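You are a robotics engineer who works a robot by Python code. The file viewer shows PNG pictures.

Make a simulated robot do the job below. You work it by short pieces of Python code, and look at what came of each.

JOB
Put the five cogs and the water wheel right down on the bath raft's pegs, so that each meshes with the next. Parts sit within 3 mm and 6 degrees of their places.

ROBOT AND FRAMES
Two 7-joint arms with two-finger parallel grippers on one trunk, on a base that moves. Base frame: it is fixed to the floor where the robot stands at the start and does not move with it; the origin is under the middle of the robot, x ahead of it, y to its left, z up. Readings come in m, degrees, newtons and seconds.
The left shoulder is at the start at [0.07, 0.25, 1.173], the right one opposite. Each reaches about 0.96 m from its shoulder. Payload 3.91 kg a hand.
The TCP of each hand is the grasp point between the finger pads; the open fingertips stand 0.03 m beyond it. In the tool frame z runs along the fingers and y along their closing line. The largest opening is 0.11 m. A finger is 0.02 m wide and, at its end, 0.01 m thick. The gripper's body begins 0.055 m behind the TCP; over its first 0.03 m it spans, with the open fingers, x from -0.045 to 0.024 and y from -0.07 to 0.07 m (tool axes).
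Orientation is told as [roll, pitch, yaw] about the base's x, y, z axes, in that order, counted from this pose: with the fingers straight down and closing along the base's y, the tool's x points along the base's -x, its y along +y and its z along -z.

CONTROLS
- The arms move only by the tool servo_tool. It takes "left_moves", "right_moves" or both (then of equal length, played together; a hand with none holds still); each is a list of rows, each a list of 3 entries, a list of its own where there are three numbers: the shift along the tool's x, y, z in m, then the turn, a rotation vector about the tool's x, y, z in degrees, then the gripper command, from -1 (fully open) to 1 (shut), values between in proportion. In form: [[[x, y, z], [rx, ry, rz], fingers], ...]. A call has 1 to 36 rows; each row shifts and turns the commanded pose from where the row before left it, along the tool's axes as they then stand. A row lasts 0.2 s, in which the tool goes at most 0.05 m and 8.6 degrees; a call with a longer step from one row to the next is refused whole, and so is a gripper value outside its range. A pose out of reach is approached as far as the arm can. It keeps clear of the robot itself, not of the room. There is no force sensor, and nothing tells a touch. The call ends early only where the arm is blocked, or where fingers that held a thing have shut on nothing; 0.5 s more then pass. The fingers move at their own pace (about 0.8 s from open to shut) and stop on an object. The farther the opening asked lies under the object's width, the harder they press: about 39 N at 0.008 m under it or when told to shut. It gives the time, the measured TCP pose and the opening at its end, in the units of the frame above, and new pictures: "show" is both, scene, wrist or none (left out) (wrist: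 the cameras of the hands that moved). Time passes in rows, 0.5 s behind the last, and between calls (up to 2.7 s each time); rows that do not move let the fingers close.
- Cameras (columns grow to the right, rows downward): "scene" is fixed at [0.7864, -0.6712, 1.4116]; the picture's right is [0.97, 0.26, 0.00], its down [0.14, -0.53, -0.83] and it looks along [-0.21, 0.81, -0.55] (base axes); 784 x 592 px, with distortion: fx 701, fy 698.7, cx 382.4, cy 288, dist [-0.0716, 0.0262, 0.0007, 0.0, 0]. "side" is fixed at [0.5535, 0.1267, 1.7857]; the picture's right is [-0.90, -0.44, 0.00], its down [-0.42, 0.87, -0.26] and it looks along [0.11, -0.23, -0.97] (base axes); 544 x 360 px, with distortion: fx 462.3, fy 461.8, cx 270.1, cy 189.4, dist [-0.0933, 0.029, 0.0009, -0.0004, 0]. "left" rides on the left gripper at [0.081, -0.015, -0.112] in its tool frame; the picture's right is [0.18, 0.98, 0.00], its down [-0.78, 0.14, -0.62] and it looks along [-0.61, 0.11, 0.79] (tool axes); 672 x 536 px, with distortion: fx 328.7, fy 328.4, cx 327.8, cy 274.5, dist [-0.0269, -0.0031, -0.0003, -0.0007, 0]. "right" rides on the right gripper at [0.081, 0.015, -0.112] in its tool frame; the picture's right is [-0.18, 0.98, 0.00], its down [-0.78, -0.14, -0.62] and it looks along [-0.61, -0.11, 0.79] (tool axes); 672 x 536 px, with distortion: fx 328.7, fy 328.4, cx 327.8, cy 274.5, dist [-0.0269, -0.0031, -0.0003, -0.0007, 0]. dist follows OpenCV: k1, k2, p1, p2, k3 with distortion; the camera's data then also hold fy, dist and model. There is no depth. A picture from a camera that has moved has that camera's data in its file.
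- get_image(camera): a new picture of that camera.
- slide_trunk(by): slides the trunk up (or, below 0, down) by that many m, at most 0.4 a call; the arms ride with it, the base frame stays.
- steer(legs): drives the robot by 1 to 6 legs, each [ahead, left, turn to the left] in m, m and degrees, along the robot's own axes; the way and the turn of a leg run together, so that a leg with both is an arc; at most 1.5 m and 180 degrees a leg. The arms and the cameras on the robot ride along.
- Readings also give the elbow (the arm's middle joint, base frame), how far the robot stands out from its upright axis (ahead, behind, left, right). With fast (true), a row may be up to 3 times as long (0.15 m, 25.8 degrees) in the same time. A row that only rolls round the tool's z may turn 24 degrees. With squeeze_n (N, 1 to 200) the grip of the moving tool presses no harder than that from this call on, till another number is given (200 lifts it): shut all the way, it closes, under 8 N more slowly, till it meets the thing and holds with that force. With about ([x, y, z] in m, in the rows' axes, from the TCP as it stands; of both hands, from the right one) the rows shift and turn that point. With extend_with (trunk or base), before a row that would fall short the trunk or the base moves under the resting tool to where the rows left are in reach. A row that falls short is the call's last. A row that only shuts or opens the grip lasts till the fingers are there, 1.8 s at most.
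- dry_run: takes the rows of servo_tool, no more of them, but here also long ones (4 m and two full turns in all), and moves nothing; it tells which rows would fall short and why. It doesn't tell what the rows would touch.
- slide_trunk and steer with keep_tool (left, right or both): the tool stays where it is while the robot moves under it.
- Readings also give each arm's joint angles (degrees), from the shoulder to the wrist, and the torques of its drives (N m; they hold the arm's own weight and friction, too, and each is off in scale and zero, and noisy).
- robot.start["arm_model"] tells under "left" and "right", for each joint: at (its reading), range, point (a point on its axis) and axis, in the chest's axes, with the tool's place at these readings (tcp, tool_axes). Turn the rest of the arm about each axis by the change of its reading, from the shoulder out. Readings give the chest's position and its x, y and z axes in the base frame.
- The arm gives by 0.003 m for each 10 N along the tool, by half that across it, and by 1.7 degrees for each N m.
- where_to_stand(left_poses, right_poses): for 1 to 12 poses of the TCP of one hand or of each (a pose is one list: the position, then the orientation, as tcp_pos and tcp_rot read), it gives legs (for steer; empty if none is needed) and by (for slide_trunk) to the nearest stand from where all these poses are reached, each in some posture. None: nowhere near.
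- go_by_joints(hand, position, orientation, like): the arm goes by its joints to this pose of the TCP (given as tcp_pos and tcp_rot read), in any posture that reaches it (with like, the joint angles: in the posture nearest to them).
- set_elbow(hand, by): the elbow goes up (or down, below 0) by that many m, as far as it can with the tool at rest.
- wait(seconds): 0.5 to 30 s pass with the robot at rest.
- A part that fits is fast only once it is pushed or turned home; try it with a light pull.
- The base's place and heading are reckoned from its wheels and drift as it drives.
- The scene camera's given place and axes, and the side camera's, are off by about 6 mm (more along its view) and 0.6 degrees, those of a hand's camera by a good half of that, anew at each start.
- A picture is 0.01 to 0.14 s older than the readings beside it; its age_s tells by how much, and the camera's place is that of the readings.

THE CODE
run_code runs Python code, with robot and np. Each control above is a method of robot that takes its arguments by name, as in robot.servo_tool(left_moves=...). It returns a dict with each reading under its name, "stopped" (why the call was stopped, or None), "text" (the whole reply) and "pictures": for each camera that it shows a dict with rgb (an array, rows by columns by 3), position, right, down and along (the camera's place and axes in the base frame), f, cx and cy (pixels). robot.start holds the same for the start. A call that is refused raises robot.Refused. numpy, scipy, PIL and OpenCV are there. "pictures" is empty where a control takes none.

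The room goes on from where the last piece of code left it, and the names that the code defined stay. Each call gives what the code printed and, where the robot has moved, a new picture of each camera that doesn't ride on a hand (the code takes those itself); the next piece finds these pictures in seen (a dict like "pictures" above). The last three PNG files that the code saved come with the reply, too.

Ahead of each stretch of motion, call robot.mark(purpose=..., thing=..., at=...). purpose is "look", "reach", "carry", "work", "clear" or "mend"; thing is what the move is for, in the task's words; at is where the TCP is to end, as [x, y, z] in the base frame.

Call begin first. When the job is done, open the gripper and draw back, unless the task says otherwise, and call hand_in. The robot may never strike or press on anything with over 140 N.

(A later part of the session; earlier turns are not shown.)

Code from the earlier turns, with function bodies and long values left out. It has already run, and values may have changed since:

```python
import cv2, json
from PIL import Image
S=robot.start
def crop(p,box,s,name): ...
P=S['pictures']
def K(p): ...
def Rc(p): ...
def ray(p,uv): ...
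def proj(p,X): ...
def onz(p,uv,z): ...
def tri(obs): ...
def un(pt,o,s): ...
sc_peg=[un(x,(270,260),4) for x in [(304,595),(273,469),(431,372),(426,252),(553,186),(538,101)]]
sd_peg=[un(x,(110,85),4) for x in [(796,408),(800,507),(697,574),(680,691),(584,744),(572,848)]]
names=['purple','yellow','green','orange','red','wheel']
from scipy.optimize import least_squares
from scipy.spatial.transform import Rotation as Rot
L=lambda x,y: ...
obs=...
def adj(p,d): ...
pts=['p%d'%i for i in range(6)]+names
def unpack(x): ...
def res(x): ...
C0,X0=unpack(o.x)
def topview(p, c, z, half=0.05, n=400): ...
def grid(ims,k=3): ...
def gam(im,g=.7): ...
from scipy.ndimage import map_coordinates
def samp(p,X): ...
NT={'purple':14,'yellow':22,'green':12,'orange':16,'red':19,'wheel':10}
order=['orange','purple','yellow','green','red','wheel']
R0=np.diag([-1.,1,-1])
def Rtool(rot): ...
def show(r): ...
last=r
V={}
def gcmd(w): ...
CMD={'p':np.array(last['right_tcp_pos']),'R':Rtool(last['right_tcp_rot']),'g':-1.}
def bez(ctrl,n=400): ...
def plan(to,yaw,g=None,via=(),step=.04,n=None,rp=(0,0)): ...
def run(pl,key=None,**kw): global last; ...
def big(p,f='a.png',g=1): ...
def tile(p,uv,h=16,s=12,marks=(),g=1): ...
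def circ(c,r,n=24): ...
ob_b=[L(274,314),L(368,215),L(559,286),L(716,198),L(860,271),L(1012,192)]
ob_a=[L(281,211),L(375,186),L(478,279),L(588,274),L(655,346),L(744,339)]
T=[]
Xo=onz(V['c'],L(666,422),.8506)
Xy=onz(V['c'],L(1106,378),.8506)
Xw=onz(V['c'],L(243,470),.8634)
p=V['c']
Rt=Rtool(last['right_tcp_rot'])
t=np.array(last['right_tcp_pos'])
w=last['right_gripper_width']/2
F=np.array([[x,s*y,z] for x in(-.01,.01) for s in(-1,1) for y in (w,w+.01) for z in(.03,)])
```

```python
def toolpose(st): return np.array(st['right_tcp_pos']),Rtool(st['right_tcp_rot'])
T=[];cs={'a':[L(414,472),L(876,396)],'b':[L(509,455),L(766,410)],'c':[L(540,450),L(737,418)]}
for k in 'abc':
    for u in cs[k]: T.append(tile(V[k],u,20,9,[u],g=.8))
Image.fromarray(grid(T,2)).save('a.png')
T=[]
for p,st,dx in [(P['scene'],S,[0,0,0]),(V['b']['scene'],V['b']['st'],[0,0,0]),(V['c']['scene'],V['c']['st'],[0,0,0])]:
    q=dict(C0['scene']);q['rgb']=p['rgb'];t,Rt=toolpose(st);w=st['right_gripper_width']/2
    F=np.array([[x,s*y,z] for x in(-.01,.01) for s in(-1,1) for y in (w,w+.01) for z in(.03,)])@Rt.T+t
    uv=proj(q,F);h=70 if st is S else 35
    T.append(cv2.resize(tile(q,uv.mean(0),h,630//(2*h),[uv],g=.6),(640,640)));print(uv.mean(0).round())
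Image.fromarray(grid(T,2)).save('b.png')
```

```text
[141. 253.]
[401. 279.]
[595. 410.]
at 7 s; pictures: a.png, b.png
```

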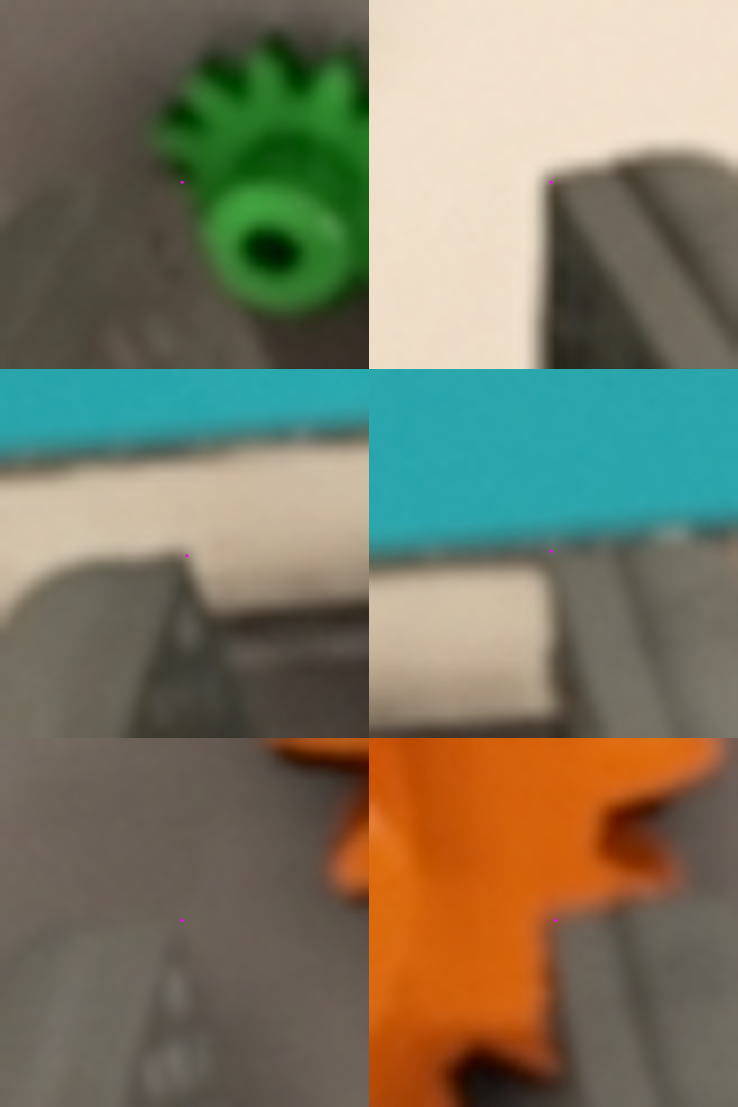

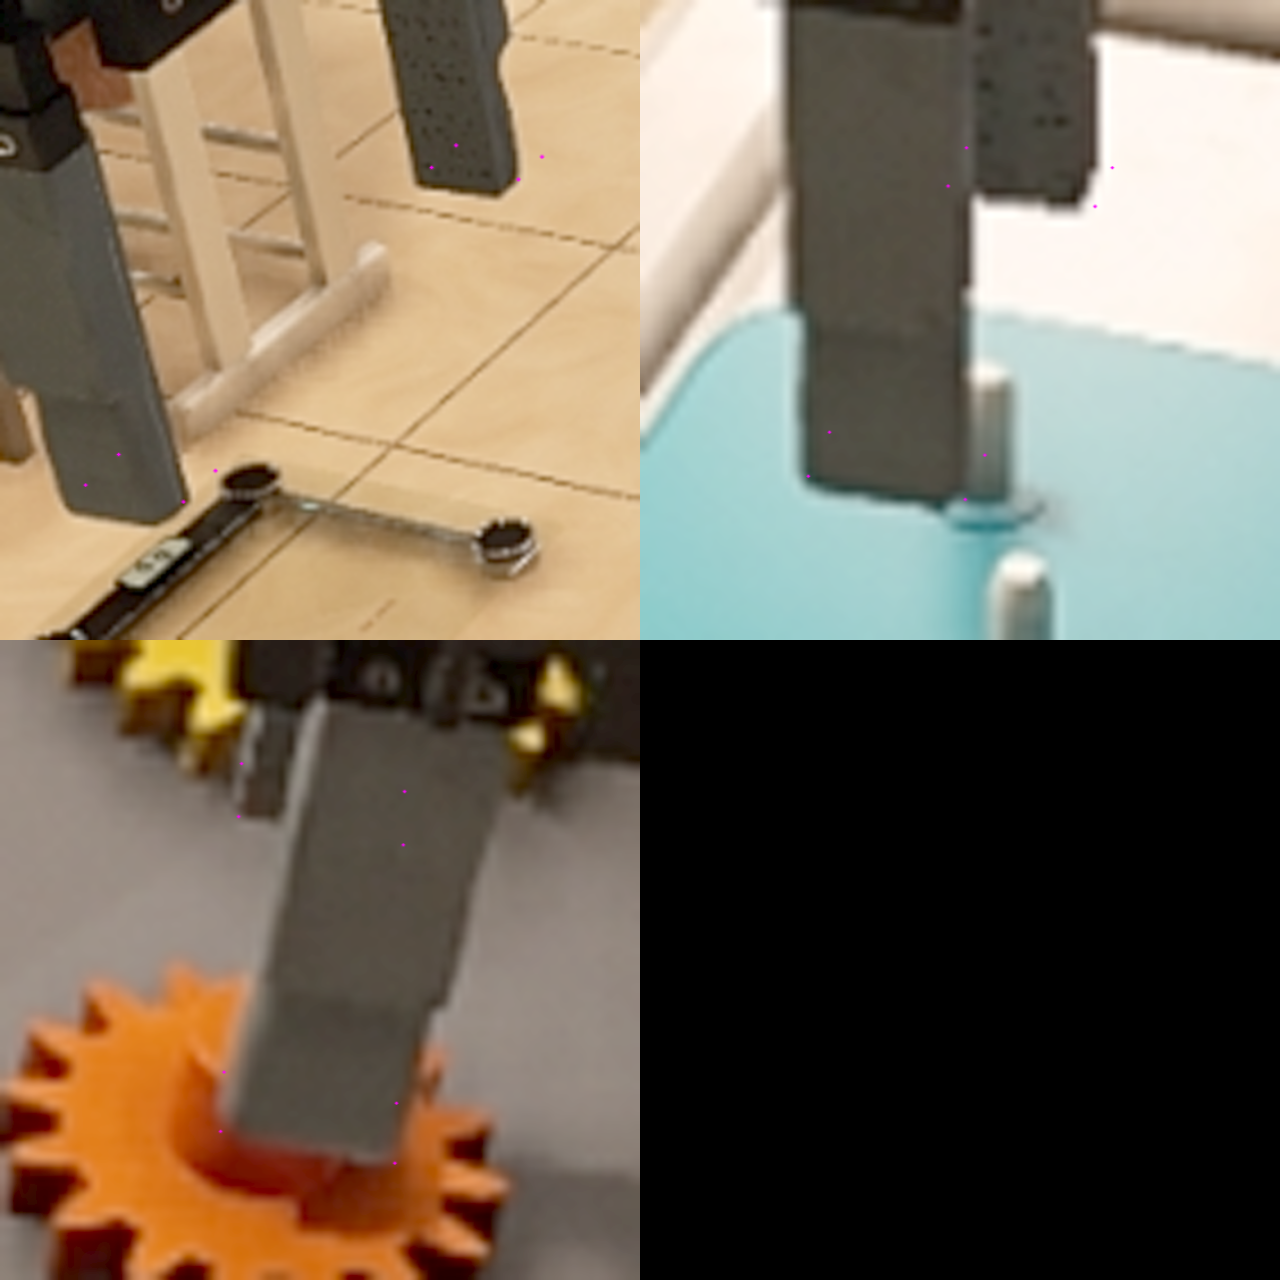

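```python
MOD=.0035;HUBH=.018
def outline(N):
    rp=N*MOD/2;prof=[(rp-.0030,.00272),(rp-.0012,.00250),(rp+.0004,.00212),(rp+.0020,.00148)]
    pts=[];nr=[]
    for (r,h),sl in zip(prof,[.1,.18,.32,.45]):
        for s in(-1,1): pts.append([r,s*h]);nr.append(np.array([sl,s])/np.hypot(sl,1))
    pts.append([rp+MOD,0]);nr.append([1,0])
    a=np.pi/N;rr=rp-1.2*MOD;pts.append([rr*np.cos(a),rr*np.sin(a)]);nr.append([np.cos(a),np.sin(a)])
    pts=np.array(pts);nr=np.array(nr);A=[];B=[]
    for k in range(N):
        c,s=np.cos(2*a*k),np.sin(2*a*k);M=np.array([[c,s],[-s,c]]);A.append(pts@M);B.append(nr@M)
    A=np.vstack(A);B=np.vstack(B);return np.c_[A,0*A[:,0]],np.c_[B,0*B[:,0]]
def feat(rgb,n):
    f=rgb.astype(float);R,G,B=f[...,0],f[...,1],f[...,2]
    return {'orange':R-.8*B,'red':R-.8*G,'yellow':.5*(R+G)-.8*B,'green':G-.3*R-.7*B,'purple':.5*(R+B)-.8*G,'wheel':R}[n]
def Rz(a): return Rot.from_euler('z',a,degrees=True).as_matrix()
def fitgear(p,n,c,ph,freez=True,sr=(3,2,1.5,1.5),mask=None,Rg=np.eye(3),thr=.35):
    A,B=outline(NT[n]);F=cv2.GaussianBlur(feat(p['rgb'],n),(0,0),.5);c=np.array(c,float)
    x=np.array([0,0,0,ph,0.]);o=np.array(p['position'])
    def mod(x,A): return proj(p,A@(Rg@Rz(x[3])).T+c+x[:3]*1e-3)
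    for w in sr:
        uv=mod(x,A);tg=mod(x,A+1e-4*np.c_[-B[:,1],B[:,0],B[:,2]])-uv;nn=np.c_[tg[:,1],-tg[:,0]];nn/=np.linalg.norm(nn,axis=1)[:,None]
        nn*=np.sign((nn*(mod(x,A+1e-4*B)-uv)).sum(1))[:,None]
        ts=np.arange(-w-.5,w+.51,.125);Q=uv[:,None]+ts[None,:,None]*nn[:,None]
        v=map_coordinates(F,[Q[...,1],Q[...,0]],order=3,mode='nearest');gr=v[:,:-8]-v[:,8:];tt=ts[4:-4]
        j=gr.argmax(1);st=gr.max(1);ok=(j>0)&(j<len(tt)-1)
        H,W=F.shape;ok&=(uv[:,0]>3)&(uv[:,0]<W-4)&(uv[:,1]>3)&(uv[:,1]<H-4)
        cc=c+x[:3]*1e-3;hull=cv2.convexHull(proj(p,np.vstack([circ(cc,.0125),circ(cc+[0,0,HUBH],.0125)])).astype(np.float32))
        for hl in [hull]+(mask or []): ok&=np.array([cv2.pointPolygonTest(hl,(float(a),float(b)),False)<0 for a,b in uv])
        ok&=st>thr*np.percentile(st[ok],80)
        e=uv+tt[j][:,None]*nn
        f=lambda y:np.r_[((mod(y,A[ok])-e[ok])*nn[ok]).sum(1)+y[4],y[2]*(.001 if freez else 100)]
        s=least_squares(f,x,loss='soft_l1',f_scale=.2);x=s.x
    cc=c+x[:3]*1e-3
    return dict(c=cc,ph=x[3],uv=proj(p,cc),d=np.linalg.norm(cc-o),bias=x[4],n=int(ok.sum()),rms=float(np.median(abs(s.fun))*1.48),pts=mod(x,A[ok]),ref=proj(p,cc+Rg@Rz(x[3])@[.02,0,0]))
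def pf(f,tag=''): print(tag,(f['c']*1e3).round(1),'ph %.1f bias %.2f n %d rms %.2f'%(f['ph'],f['bias'],f['n'],f['rms']))
def fitcirc(p,F,c,r,sign=1,sr=(3,1.5,1.5),sel=None):
    # sign 1: brighter inside
    c=np.array(c,float);F=cv2.GaussianBlur(F,(0,0),.5);x=np.array([0,0,r*1e3])
    mod=lambda x,dr=0:proj(p,circ(c+[x[0]*1e-3,x[1]*1e-3,0],x[2]*1e-3+dr,48))
    for w in sr:
        uv=mod(x);tg=np.roll(uv,1,0)-np.roll(uv,-1,0);nn=np.c_[tg[:,1],-tg[:,0]];nn/=np.linalg.norm(nn,axis=1)[:,None];nn*=np.sign((nn*(mod(x,1e-4)-uv)).sum(1))[:,None]
        ts=np.arange(-w-.5,w+.51,.125);Q=uv[:,None]+ts[None,:,None]*nn[:,None]
        v=map_coordinates(F,[Q[...,1],Q[...,0]],order=3,mode='nearest');gr=sign*(v[:,:-8]-v[:,8:]);tt=ts[4:-4]
        j=gr.argmax(1);ok=(j>0)&(j<len(tt)-1)&(uv[:,1]>2)&(uv[:,0]>2)
        if sel is not None: ok&=sel
        e=uv+tt[j][:,None]*nn
        s=least_squares(lambda y:np.r_[((mod(y)-e)*nn).sum(1)[ok],.05*(y[2]-r*1e3)],x,loss='soft_l1',f_scale=.2);x=s.x
    cc=c+[x[0]*1e-3,x[1]*1e-3,0]
    return dict(c=cc,r=x[2],uv=proj(p,cc),pts=mod(x)[::2],rms=float(np.median(abs(s.fun))*1.48))
PH0={'purple':-10.6,'yellow':1.2,'green':-10.6,'orange':-2.5,'red':1.1}
CAM=dict(C0);CAM.update(V)
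vis={'scene':names[:5],'side':names[:5],'left':['red','green'],'right':['red'],'a':['red','green','purple','yellow'],'b':['green'],'c':['orange','yellow']}
GF={};HF={};T=[]
for k,ns in vis.items():
    for n in ns:
        d=np.array([.003,-.005,0]) if k in V else 0
        h=fitcirc(CAM[k],feat(CAM[k]['rgb'],n),X0[n]+d,.0048,-1);HF[k,n]=h
        f=fitgear(CAM[k],n,h['c']-[0,0,HUBH],PH0[n],freez=(k=='c'),sr=(2,1.5,1.2) if k=='c' else (1.2,1,1));GF[k,n]=f
        pf(f,k+' '+n);print('    hole',((h['c']-f['c'])*1e3).round(1),round(h['r'],2))
        if (k,n) in[('c','orange'),('c','yellow'),('scene','red'),('scene','purple'),('b','green'),('a','purple')]:
            hh=int(np.abs(f['pts']-f['uv']).max()+4);T.append(cv2.resize(tile(CAM[k],f['uv'],hh,max(1,500//(2*hh)),[f['pts'],h['pts']]),(480,480)))
Image.fromarray(grid(T)).save('a.png')
T=[];PF={}
for k,ob in (('scene',sc_peg),('b',ob_b),('a',ob_a)):
    for i,u in enumerate(ob):
        h=fitcirc(CAM[k],(CAM[k]['rgb'][...,0]/255.)**4*255,onz(CAM[k],u,.8674),.003,1,sr=(1.5,1.5,1.2));PF[k,i]=h
        print(k,i,(h['uv']-u).round(2),round(h['r'],2),round(h['rms'],2));T.append(tile(CAM[k],u,10,10,[h['pts']],g=1.5))
Image.fromarray(grid(T,6)).save('b.png')
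```

```text
scene purple [764.1  53.2 832.6] ph -10.9 bias 0.19 n 102 rms 0.10
    hole [-0. -0. 18.] 4.22
scene yellow [863.8  45.  832.6] ph 1.2 bias 0.16 n 215 rms 0.13
    hole [ 0.1  0.1 18. ] 4.51
scene green [757.2 -57.2 832.6] ph -10.4 bias 0.28 n 91 rms 0.22
    hole [ 0.2 -0.  18. ] 4.23
scene orange [856.6 -70.2 832.6] ph -2.5 bias 0.11 n 139 rms 0.16
    hole [ 0. -0. 18.] 4.65
scene red [ 748.1 -172.2  832.6] ph 1.1 bias 0.10 n 190 rms 0.16
    hole [-0.1  0.1 18. ] 4.57
side purple [764.1  53.2 832.6] ph -10.9 bias 0.19 n 119 rms 0.13
    hole [ 0.1  0.1 18. ] 3.17
side yellow [863.9  45.1 832.6] ph 1.2 bias 0.29 n 218 rms 0.13
    hole [ 0.3  0.  18. ] 3.73
side green [757.3 -56.6 832.6] ph -10.4 bias 0.27 n 98 rms 0.19
    hole [ 0.2 -0.2 18. ] 3.02
side orange [856.8 -69.8 832.6] ph -2.6 bias 0.23 n 150 rms 0.21
    hole [ 0.2 -0.  18. ] 3.68
side red [ 748.2 -171.9  832.6] ph 1.1 bias 0.24 n 171 rms 0.18
    hole [-0.1  0.  18. ] 3.47
left red [ 748.6 -172.1  832.6] ph 0.9 bias 0.22 n 158 rms 0.15
    hole [ 0.2 -0.  18. ] 4.21
left green [757.6 -57.2 832.6] ph -10.8 bias 0.35 n 85 rms 0.22
    hole [ 0.2 -0.  18. ] 3.97
right red [ 748.3 -171.7  832.6] ph 0.8 bias 0.29 n 153 rms 0.25
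    hole [ 0.2  0.1 18. ] 3.58
a red [ 750.7 -178.9  832.6] ph 0.4 bias 0.32 n 182 rms 0.27
    hole [ 0.3 -0.1 18. ] 4.06
a green [760.7 -63.  832.6] ph -11.0 bias 0.40 n 70 rms 0.20
    hole [ 0.5 -0.1 18. ] 3.32
a purple [768.5  47.4 832.6] ph -11.3 bias 0.25 n 99 rms 0.19
    hole [-0.   0.1 18. ] 3.42
a yellow [868.7  37.9 832.6] ph 0.7 bias 0.40 n 206 rms 0.22
    hole [ 0.4  0.3 18. ] 3.41
b green [759.2 -61.5 832.6] ph -11.0 bias 0.46 n 82 rms 0.32
    hole [ 0.1 -0.1 18. ] 3.86
c orange [860.  -75.7 831.3] ph -3.2 bias 0.63 n 140 rms 0.18
    hole [-0.3  0.2 19.3] 4.84
c yellow [868.1  41.  831.9] ph 0.6 bias 0.61 n 198 rms 0.31
    hole [-0.  -0.  18.7] 4.75
scene 0 [-0.35  0.63] 2.63 0.09
scene 1 [-0.41  0.81] 2.41 0.09
scene 2 [-0.14  0.4 ] 2.63 0.05
scene 3 [-0.42  0.41] 2.51 0.11
scene 4 [-0.22  0.43] 2.6 0.1
scene 5 [-0.26 -0.  ] 2.34 0.08
b 0 [-0.85  0.67] 2.78 0.1
b 1 [-0.42 -0.17] 2.91 0.12
b 2 [-0.8  -0.53] 2.96 0.09
b 3 [ 1.05 -0.9 ] 2.88 0.13
b 4 [0.22 0.16] 2.84 0.1
b 5 [ 0.51 -0.08] 2.82 0.08
a 0 [-0.26 -1.42] 2.79 0.11
a 1 [ 0.25 -2.02] 2.92 0.12
a 2 [ 0.21 -1.83] 3.04 0.11
a 3 [ 0.5  -1.75] 2.78 0.1
a 4 [ 0.09 -0.16] 2.82 0.22
a 5 [0.18 0.09] 2.75 0.21
at 7 s; pictures: a.png, b.png
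```

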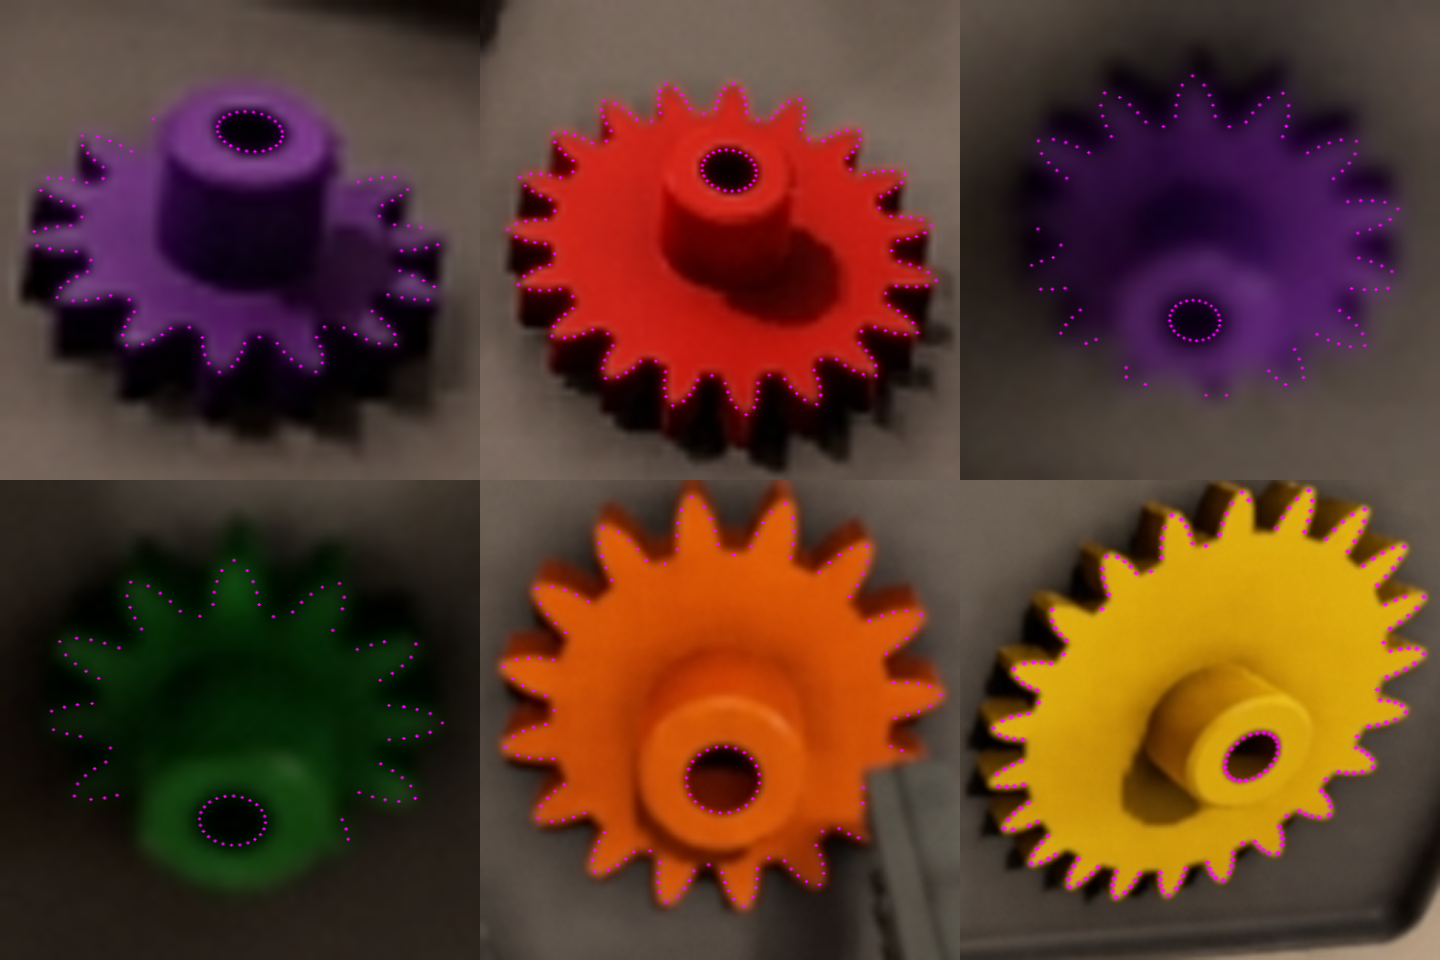

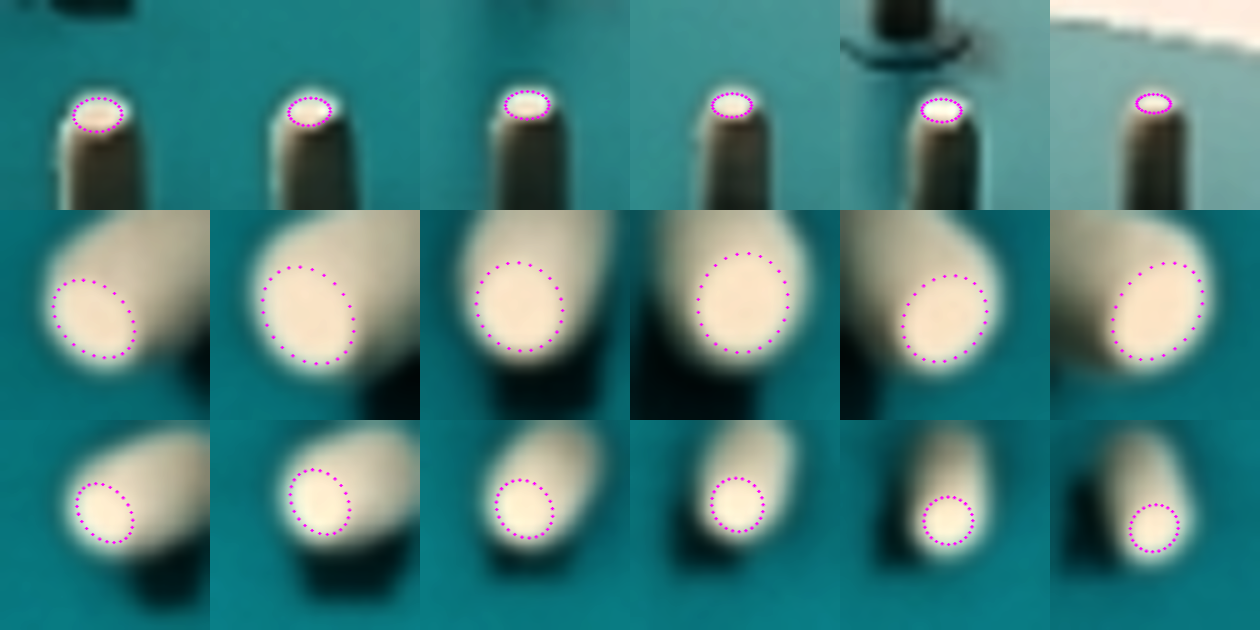

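```python
def centroid(p,uv,rad=4):
    F=(p['rgb'][...,0]/255.)**2.2;yy,xx=np.mgrid[:F.shape[0],:F.shape[1]]
    for _ in range(2):
        m=np.hypot(xx-uv[0],yy-uv[1])<rad;w=np.clip(F-.6*F[m].max(),0,None)*m;uv=np.array([(w*xx).sum(),(w*yy).sum()])/w.sum()
    return uv
def fproj(o,R,p,X):
    Xc=(np.asarray(X)-o)@R;x=Xc[...,0]/Xc[...,2];y=Xc[...,1]/Xc[...,2];k1,k2,p1,p2,_=p['dist'];r2=x*x+y*y;d=1+k1*r2+k2*r2*r2
    return np.stack([p['f']*(x*d+2*p1*x*y+p2*(r2+2*x*x))+p['cx'],p['fy']*(y*d+p1*(r2+2*y*y)+2*p2*x*y)+p['cy']],-1)
EX=lambda v:cv2.Rodrigues(np.radians(np.asarray(v,float)))[0]
def LG(R): return np.degrees(.5*np.array([R[2,1]-R[1,2],R[0,2]-R[2,0],R[1,0]-R[0,1]]))
V['right']=P['right'];V['right']['st']={k:v for k,v in S.items() if k!='pictures'}
Mt=np.array([.081,.015,-.112]);MR=Rot.from_matrix([toolpose(V[k]['st'])[1].T@Rc(V[k]) for k in V]).mean().as_matrix()
print([ (toolpose(V[k]['st'])[1].T@(V[k]['position']-toolpose(V[k]['st'])[0])).round(4) for k in V])
PAR={'scene':np.zeros(6),'side':np.zeros(6),'left':np.zeros(6),'odo':np.zeros(3),'mount':np.zeros(6),'mnom':np.zeros(6),'fing':np.array([9.,30,8,29]),'z':np.array([867.4,832.6,18.,863.4])}
for k in V: PAR['t'+k]=np.zeros(6)
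for n in pts: PAR[n]=X0[n][:2]*1e3
OB=[]
for i in range(6):
    u=centroid(P['scene'],sc_peg[i]);print((u-PF['scene',i]['uv']).round(2),end=' ')
    OB+=[('scene',('peg',i),u,.2),('side',('peg',i),sd_peg[i],.5),('b',('peg',i),PF['b',i]['uv'],.25),('a',('peg',i),PF['a',i]['uv'],.4)]
OB+=[(c,('peg',int(n[1])),u,.7) for c,n,u in obs if c in('left','right') and n[0]=='p' and len(n)==2]
OB+=[(c,('wtop',),u,.6) for c,n,u in obs if n=='wheel']+[('c',('wtop',),L(243,470),1.)]
for (k,n),f in GF.items(): OB+=[(k,('face',n),f['uv'],.15),(k,('hole',n),HF[k,n]['uv'],.2)]
DOB=[(k,('face',n),f['d'],.001) for (k,n),f in GF.items() if k=='c']
FOB=[(.055,1,1,L(876,396)+[-.8,-.8]),(.055,1,-1,L(413,472)),(.055,-1,1,L(874,467)),(.055,-1,-1,L(440,531)),(.03,1,-1,L(509,455)+[0,-.3]),(.03,1,1,L(766,410)+[-.5,.3]),(.0229,1,1,L(737,418)+[-.9,-.4]),(.0229,1,-1,L(540,450))]
OB+=[('scene',('fc','right',1,1),np.array([162.9,223.6]),.6),('scene',('fc','right',-1,1),np.array([180.8,226.]),.6),('scene',('fc','b',-1,1),np.array([414.4,267.]),.6),('scene',('fc','c',1,1),np.array([586.2,394.]),.7),
     ('scene',('fo','right'),np.array([95.3,297.]),.6),('scene',('fo','b'),np.array([392.3,298.8]),.5),('scene',('fo','c'),np.array([594.2,431.6]),.5)]
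def solve_state(Q):
    Ro=EX([0,0,Q['odo'][2]]);to=np.r_[Q['odo'][:2]*1e-3,0];cam={};tool={}
    for c in('scene','side','left'): cam[c]=(Ro@(P[c]['position']+Q[c][:3]*1e-3)+to,Ro@EX(Q[c][3:])@RC[c],P[c])
    mt=Mt+Q['mount'][:3]*1e-3;mR=EX(Q['mount'][3:])@MR
    for k in V:
        if 't'+k not in Q: continue
        t,R=TP[k];t=t+Q['t'+k][:3]*1e-3;R=EX(Q['t'+k][3:])@R
        if k=='right': t=Ro@t+to;R=Ro@R
        tool[k]=(t,R);cam[k]=(t+R@mt,R@mR,V[k])
    return cam,tool,mt,mR
def point(Q,tool,d):
    z=Q['z']
    if d[0]=='peg': return np.r_[Q['p%d'%d[1]],z[0]]*1e-3
    if d[0]=='face': return np.r_[Q[d[1]],z[1]]*1e-3
    if d[0]=='hole': return np.r_[Q[d[1]],z[1]+z[2]]*1e-3
    if d[0]=='wtop': return np.r_[Q['wheel'],z[3]]*1e-3
    if d[0]=='free': return (Q[d[1]]+[0,0,d[2]*z[2]])*1e-3
    t,R=tool[d[1]];w=V[d[1]]['st']['right_gripper_width']/2;f=Q['fing']*1e-3
    if d[0]=='fc': return t+R@[d[2]*f[0],d[3]*w,f[1]]
    if d[0]=='fo': return t+R@[0,-w-f[2],f[3]]
    if d[0]=='held': return t+R@Q[d[2]]*1e-3
def BA(verbose=True):
    global RC,TP,cam,tool,mt,mR,SD
    RC={k:Rc(p) for k,p in {**P,**V}.items()};TP={k:toolpose(V[k]['st']) for k in V}
    keys=list(PAR);ix=np.cumsum([0]+[len(PAR[k]) for k in keys]);un_=lambda x:{k:x[ix[i]:ix[i+1]] for i,k in enumerate(keys)}
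    def f(x):
        Q=un_(x);cam,tool,mt,mR=solve_state(Q)
        r=[(fproj(*cam[c],point(Q,tool,d))-u)/s for c,d,u,s in OB]
        r+=[(fproj(mt,mR,P['right'],[a*Q['fing'][0]*1e-3,b*w,Q['fing'][1]*1e-3])-u)/.6 for w,a,b,u in FOB]
        r+=[[(np.linalg.norm(point(Q,tool,d)-cam[c][0])-dd)/s] for c,d,dd,s in DOB]
        r+=[Q['scene']/[4,4,4,.5,.5,.5],Q['side']/[4,4,6,.5,.5,.5],Q['left']/[3,3,3,.35,.35,.35],Q['mount']/[3,3,3,.3,.3,.3],Q['mnom']/[.3,.3,.3,.1,.1,.1],Q['odo']/[5,5,1],(Q['fing']-[9,30,8,29])/[1,1,2,2]]
        for k in tool:
            q=Q['t'+k];r.append(q/[.6,.6,.6,.14,.14,.14])
            t=TP[k][0]+q[:3]*1e-3;R=EX(q[3:])@TP[k][1]
            r+=[(t+R@(Mt+Q['mnom'][:3]*1e-3)-V[k]['position'])/.0006,LG(R@EX(Q['mnom'][3:])@MR@RC[k].T)/.14]
        return np.concatenate(r)
    o=least_squares(f,np.concatenate([PAR[k] for k in keys]),loss='soft_l1',f_scale=2,diff_step=None,max_nfev=40)
    PAR.update(un_(o.x));cam,tool,mt,mR=solve_state(PAR);SD=un_(np.sqrt(np.diag(np.linalg.pinv(o.jac.T@o.jac))))
    print('cost',round(o.cost,1),'n',len(o.fun)-len(o.x))
    rr=o.fun[:2*len(OB)].reshape(-1,2)
    for ob,q in zip(OB,rr):
        if abs(q).max()>2.5: print('  out',ob[:2],(q*ob[3]).round(2))
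    if verbose:
        print('fing',(o.fun[2*len(OB):2*len(OB)+2*len(FOB)]*.6).round(1))
        for k in keys: print(k,PAR[k].round(2),SD[k].round(2))
np.set_printoptions(suppress=True,linewidth=160)
BA()
```

```text
[array([ 0.0815,  0.0146, -0.1101]), array([ 0.0806,  0.0146, -0.1104]), array([ 0.08  ,  0.0143, -0.1112]), array([ 0.0815,  0.0133, -0.1104])]
[0.01 0.09] [-0.03  0.08] [-0.02  0.03] [ 0.02 -0.01] [ 0.06 -0.  ] [-0.09 -0.13] cost 58.6 n 184
fing [-0.4  0.3  0.6 -0.7 -1.1 -0.2  1.7  0.7  1.7 -0.1 -0.8  1.1 -1.3  0.3  0.5 -0.3]
scene [-4.01  7.13 -1.24 -1.07  0.14  0.28] [2.02 1.39 1.43 0.07 0.09 0.15]
side [-1.02 -0.34  6.35  0.11 -0.09  0.17] [3.12 3.02 2.22 0.18 0.19 0.15]
left [ 3.12 -0.04 -0.69  0.09  0.09 -0.19] [1.63 1.42 1.64 0.15 0.18 0.15]
odo [ 1.02  2.76 -0.46] [0.92 1.82 0.14]
mount [ 0.46  1.96  3.63 -0.34 -0.17 -0.07] [0.33 0.33 0.92 0.09 0.1  0.1 ]
mnom [-0.07 -0.22  0.53 -0.    0.02  0.01] [0.25 0.27 0.33 0.07 0.07 0.07]
fing [ 9.57 29.51 11.01 29.52] [0.14 0.86 0.8  1.03]
z [867.31 832.7   18.16 863.49] [1.01 1.05 0.11 1.16]
ta [ 0.2  -0.56 -0.6  -0.02 -0.08 -0.08] [0.39 0.39 0.45 0.08 0.08 0.07]
tb [-0.12  0.18 -0.24  0.08  0.02  0.02] [0.33 0.35 0.36 0.09 0.08 0.07]
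tc [ 0.36 -0.18 -0.24 -0.01  0.03  0.  ] [0.42 0.42 0.4  0.09 0.1  0.09]
tright [-0.18 -0.74 -0.65 -0.01 -0.09  0.12] [0.45 0.54 0.43 0.09 0.09 0.1 ]
p0 [ 594.23 -139.47] [0.46 0.53]
p1 [570.31 -92.2 ] [0.44 0.49]
p2 [603.28 -37.88] [0.41 0.44]
p3 [585.97  19.59] [0.42 0.45]
p4 [617.45  64.36] [0.45 0.46]
p5 [600.91 112.77] [0.49 0.54]
purple [766.32  52.42] [0.5  0.46]
yellow [866.01  43.35] [0.59 0.52]
green [758.24 -57.27] [0.46 0.42]
orange [857.55 -71.41] [0.54 0.47]
red [ 747.94 -171.72] [0.51 0.49]
wheel [ 844.05 -180.29] [0.67 0.71]
at 7 s; pictures: none, as the robot has not moved
```

```python
CMD['p']=tool['c'][0].copy()
ZG=.8655
tgt=np.r_[PAR['orange']*1e-3,ZG]
robot.mark(purpose='reach',thing='orange cog',at=tgt.tolist())
rows,end=plan(tgt,0,via=[tgt+[0,0,.02]],n=4)
rows+=[[[0,0,0],[0,0,0],1]];end['g']=1.
r=run((rows,end),'d',squeeze_n=25);big(V['d'],g=.8)
```

```text
{'stopped': None, 'clock': 9.3, 'right_tcp_pos': [0.8563, -0.0704, 0.8655], 'right_tcp_rot': [0.3, 0.0, -0.3], 'right_gripper_width': 0.0198, 'right_joint angles': [71.5, 54.2, -77.7, 74.8, -99.5, 84.1, -135.1], 'right_joint torques': [19.14, 3.34, 8.36, 2.55, -0.05, 0.13, -0.18], 'right_elbow': [0.5803, -0.3199, 1.099], 'chest position': [0.0676, 0.0669, 1.1734], 'robot x, y, heading': [0.062, 0.0653, 24.8]}
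cmd [ 0.8575 -0.0714  0.8655] err mm [-1.2  1.   0. ]
at 9 s; pictures: scene, side, a.png
```

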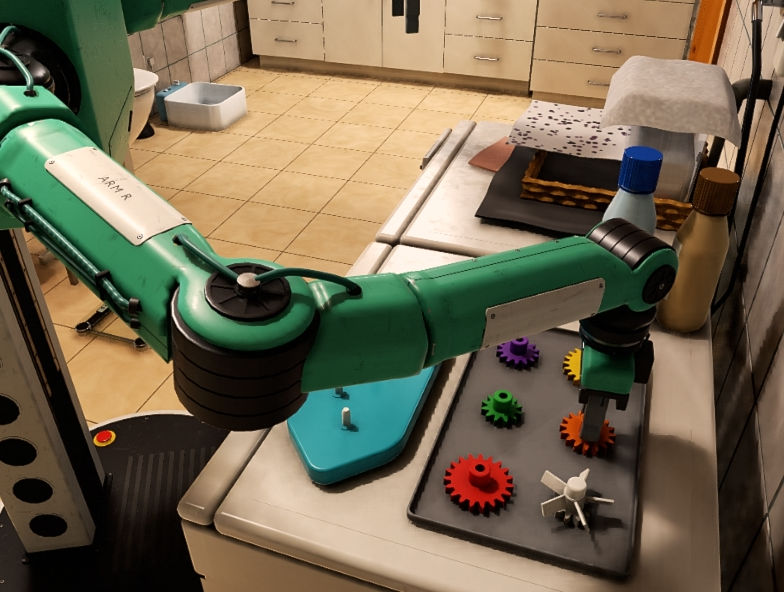

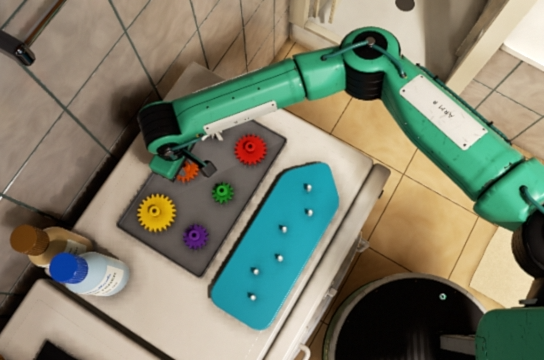

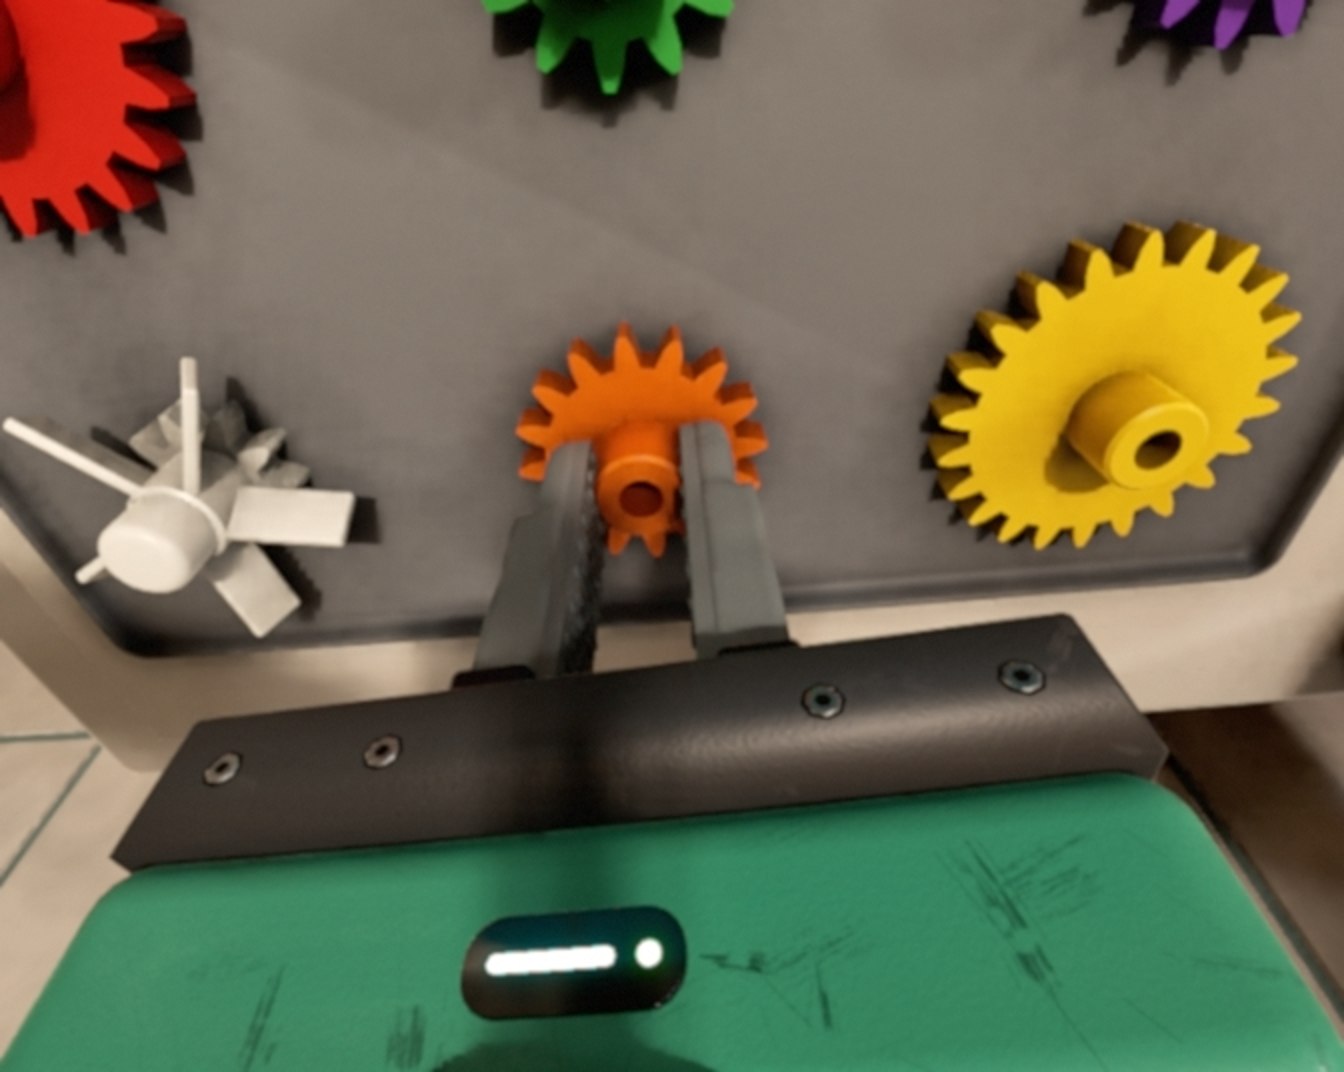

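```python
def mk(p,o,R):
    q=dict(p);q['position']=np.array(o);q['right'],q['down'],q['along']=R.T;return q
def hc(k):
    if k in cam: return mk(V[k],*cam[k][:2])
    t,R=toolpose(V[k]['st']);return mk(V[k],t+R@mt,R@mR)
def fc(p,c='scene'): return mk(p,*cam[c][:2])
def tp(k): return tool[k] if k in tool else toolpose(V[k]['st'])
def fmask(p,k,m=.002):
    t,R=tp(k);w=V[k]['st']['right_gripper_width']/2;H=[]
    for s in(-1,1):
        F=[[x,s*y,z] for x in(-.01-m,.01+m) for y,z in((w-m,.03+m),(w+.011+m,.03+m),(w+.016+m,.012),(w+.017+m,-.04),(w-m,-.04))]
        H.append(cv2.convexHull(proj(p,np.array(F)@R.T+t).astype(np.float32)))
    return H
def gt(p,f,h=None,size=480):
    hh=int(np.abs(f['pts']-f['uv']).max()*1.15+8);return cv2.resize(tile(p,f['uv'],hh,max(2,600//(2*hh)),[f['pts']]+([h['pts']] if h else []),g=.8),(size,size),interpolation=cv2.INTER_AREA)
def add_tray(k,n,T):
    p=hc(k);h=fitcirc(p,feat(p['rgb'],n),point(PAR,tool,('hole',n)),.0048,-1,sr=(4,2,1.5))
    f=fitgear(p,n,h['c']-[0,0,HUBH],PH0[n]-.6,mask=fmask(p,k));pf(f,'tray '+n);T.append(gt(p,f,h))
    OB.extend([(k,('face',n),f['uv'],.2),(k,('hole',n),h['uv'],.25)]);DOB.append((k,('face',n),f['d'],.001))
HELD={}
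def add_held(k,n,ph,T,loc=(0,0,.0328),scene=True):
    p=hc(k);t,R=tp(k);c=t+R@np.array(loc)
    h=fitcirc(p,feat(p['rgb'],n),c+[0,0,HUBH],.0048,-1,sr=(5,3,1.5))
    f=fitgear(p,n,h['c']-[0,0,HUBH],ph,mask=fmask(p,k),sr=(4,2,1.5,1.5));pf(f,'held hand');T.append(gt(p,f,h))
    key='h'+k;PAR[key]=f['c']*1e3;PAR.setdefault('t'+k,np.zeros(6))
    OB.extend([(k,('free',key,0),f['uv'],.3),(k,('free',key,1),h['uv'],.25)]);DOB.append((k,('free',key,0),f['d'],.0015))
    HELD[k]=dict(f=f,h=h,n=n);print('hole px',h['uv'].round(2),'face px',f['uv'].round(2))
    if scene:
        s=fc(V[k]['scene']);g=fitgear(s,n,f['c'],f['ph'],False,(2,1.5,1,1),fmask(s,k));pf(g,'held scene');T.append(gt(s,g))
        OB.append(('scene',('free',key,0),g['uv'],.2));HELD[k]['g']=g
def held(k):
    t,R=tool[k];c=PAR['h'+k]*1e-3;f=HELD[k]['f'];p=hc(k);d=onz(p,f['ref'],c[2])-onz(p,f['uv'],c[2]);ph=np.degrees(np.arctan2(d[1],d[0]))
    e=Rot.from_matrix(R@R0).as_euler('xyz',degrees=True)
    print('tool',(t*1e3).round(2),e.round(2),'cog',(c*1e3).round(2),'in tool',(R.T@(c-t)*1e3).round(2),'ph %.2f'%ph);return c,R.T@(c-t),ph,e
T=[];add_tray('d','yellow',T);add_held('d','orange',-3.1,T);BA(False);held('d');print(PAR['mount'].round(2),PAR['z'].round(2))
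Image.fromarray(grid(T)).save('a.png')
p=hc('d');c=point(PAR,tool,('face','yellow'));a=np.radians(.6+np.arange(22)*360/22);tips=c+.042*np.c_[np.cos(a),np.sin(a),0*a]
s=fc(P['scene']);
Image.fromarray(np.hstack([tile(p,(550,150),50,7,[proj(p,tips-[0,0,d]) for d in(0,.010,.012,.014)],g=.7),cv2.resize(tile(s,(597,380),25,14,[proj(s,tips-[0,0,d]) for d in(0,.010,.012,.014)],g=.5),(707,707))])).save('b.png')
```

```text
tray yellow [865.6  44.8 830.2] ph 0.6 bias 0.56 n 218 rms 0.29
held hand [857.4 -71.  829.1] ph -3.3 bias 0.40 n 76 rms 0.15
hole px [320.12 249.31] face px [320.4  228.95]
held scene [857.9 -67.3 829.1] ph -3.0 bias 0.12 n 96 rms 0.17
cost 65.9 n 199
tool [857.38 -70.92 866.64] [ 0.29  0.11 -0.27] cog [857.27 -71.23 832.41] in tool [ 0.04 -0.49 34.22] ph -3.19
[ 0.42  1.91  3.51 -0.35 -0.14 -0.09] [867.02 832.3   18.19 863.12]
at 9 s; pictures: a.png, b.png
```

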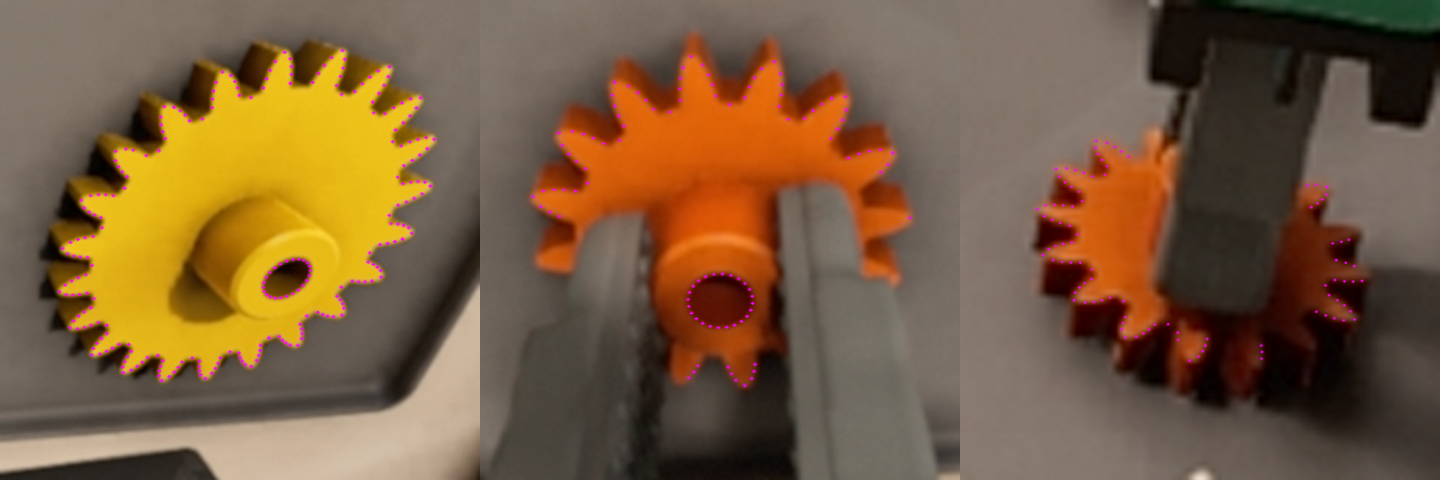

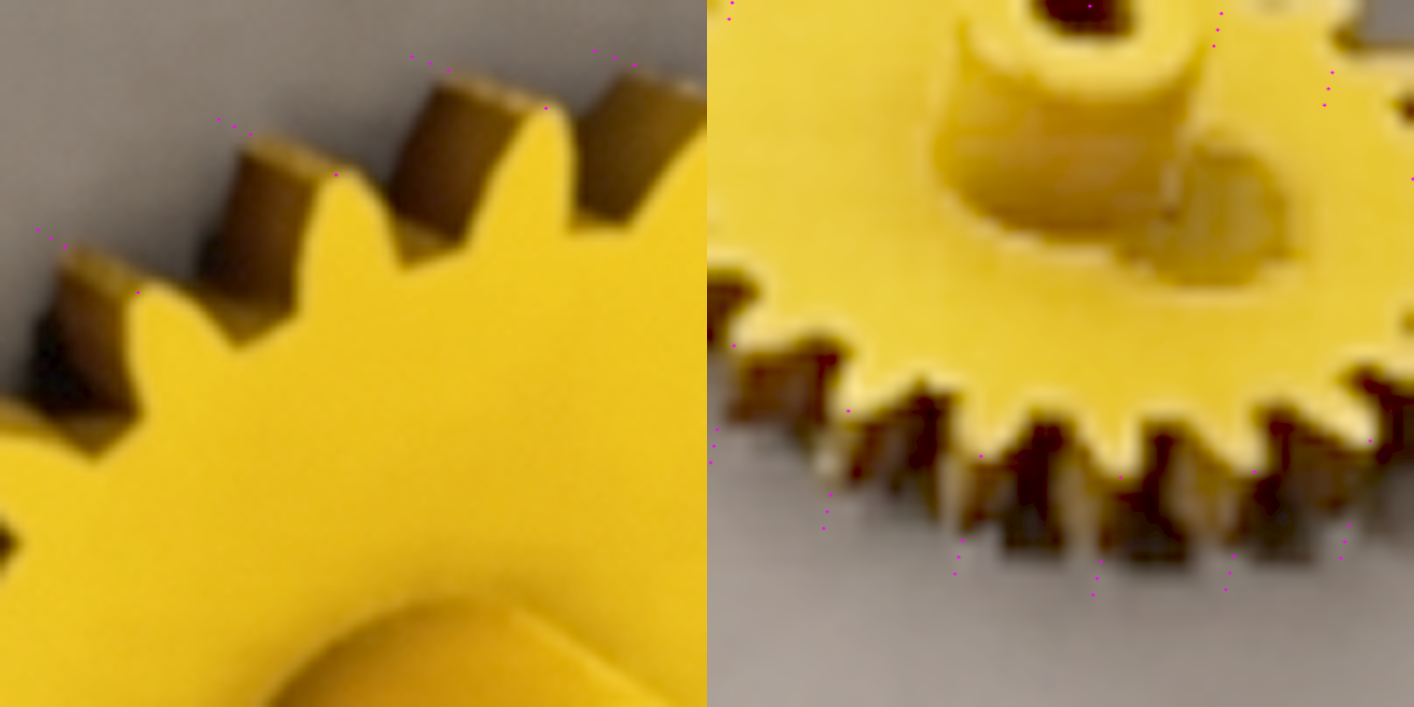

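```python
def carry(k,i,yaw,key,gap=.005,zv=.965):
    c,loc,ph,e=held(k);CMD['p']=tool[k][0].copy();CMD['R']=tool[k][1].copy()
    pg=point(PAR,tool,('peg',i));tgt=pg+[0,0,.010+gap]-Rtool([0,0,yaw])@loc
    robot.mark(purpose='carry',thing=order[i]+' cog',at=(tgt-[0,0,.0235+gap]).tolist())
    return run(plan(tgt,yaw,via=[np.r_[CMD['p'][:2],zv],np.r_[tgt[:2],zv]],n=12),key)
r=carry('d',0,0,'e');big(V['e'],g=.8);crop(V['e']['scene'],(290,320,420,450),7,'b.png')
```

```text
tool [857.38 -70.92 866.64] [ 0.29  0.11 -0.27] cog [857.27 -71.23 832.41] in tool [ 0.04 -0.49 34.22] ph -3.19
{'stopped': None, 'clock': 12.1, 'right_tcp_pos': [0.5935, -0.1397, 0.914], 'right_tcp_rot': [-0.3, -0.3, 0.3], 'right_gripper_width': 0.0199, 'right_joint angles': [64.8, 85.8, -76.1, 129.7, -99.1, 82.6, -111.1], 'right_joint torques': [8.29, 5.44, 7.75, 2.26, 0.05, 0.23, -0.22], 'right_elbow': [0.441, -0.4736, 1.157], 'chest position': [0.0675, 0.0659, 1.1735], 'robot x, y, heading': [0.062, 0.0653, 24.8]}
cmd [ 0.5941 -0.139   0.9162] err mm [-0.6 -0.7 -2.2]
at 12 s; pictures: scene, side, a.png, b.png
```

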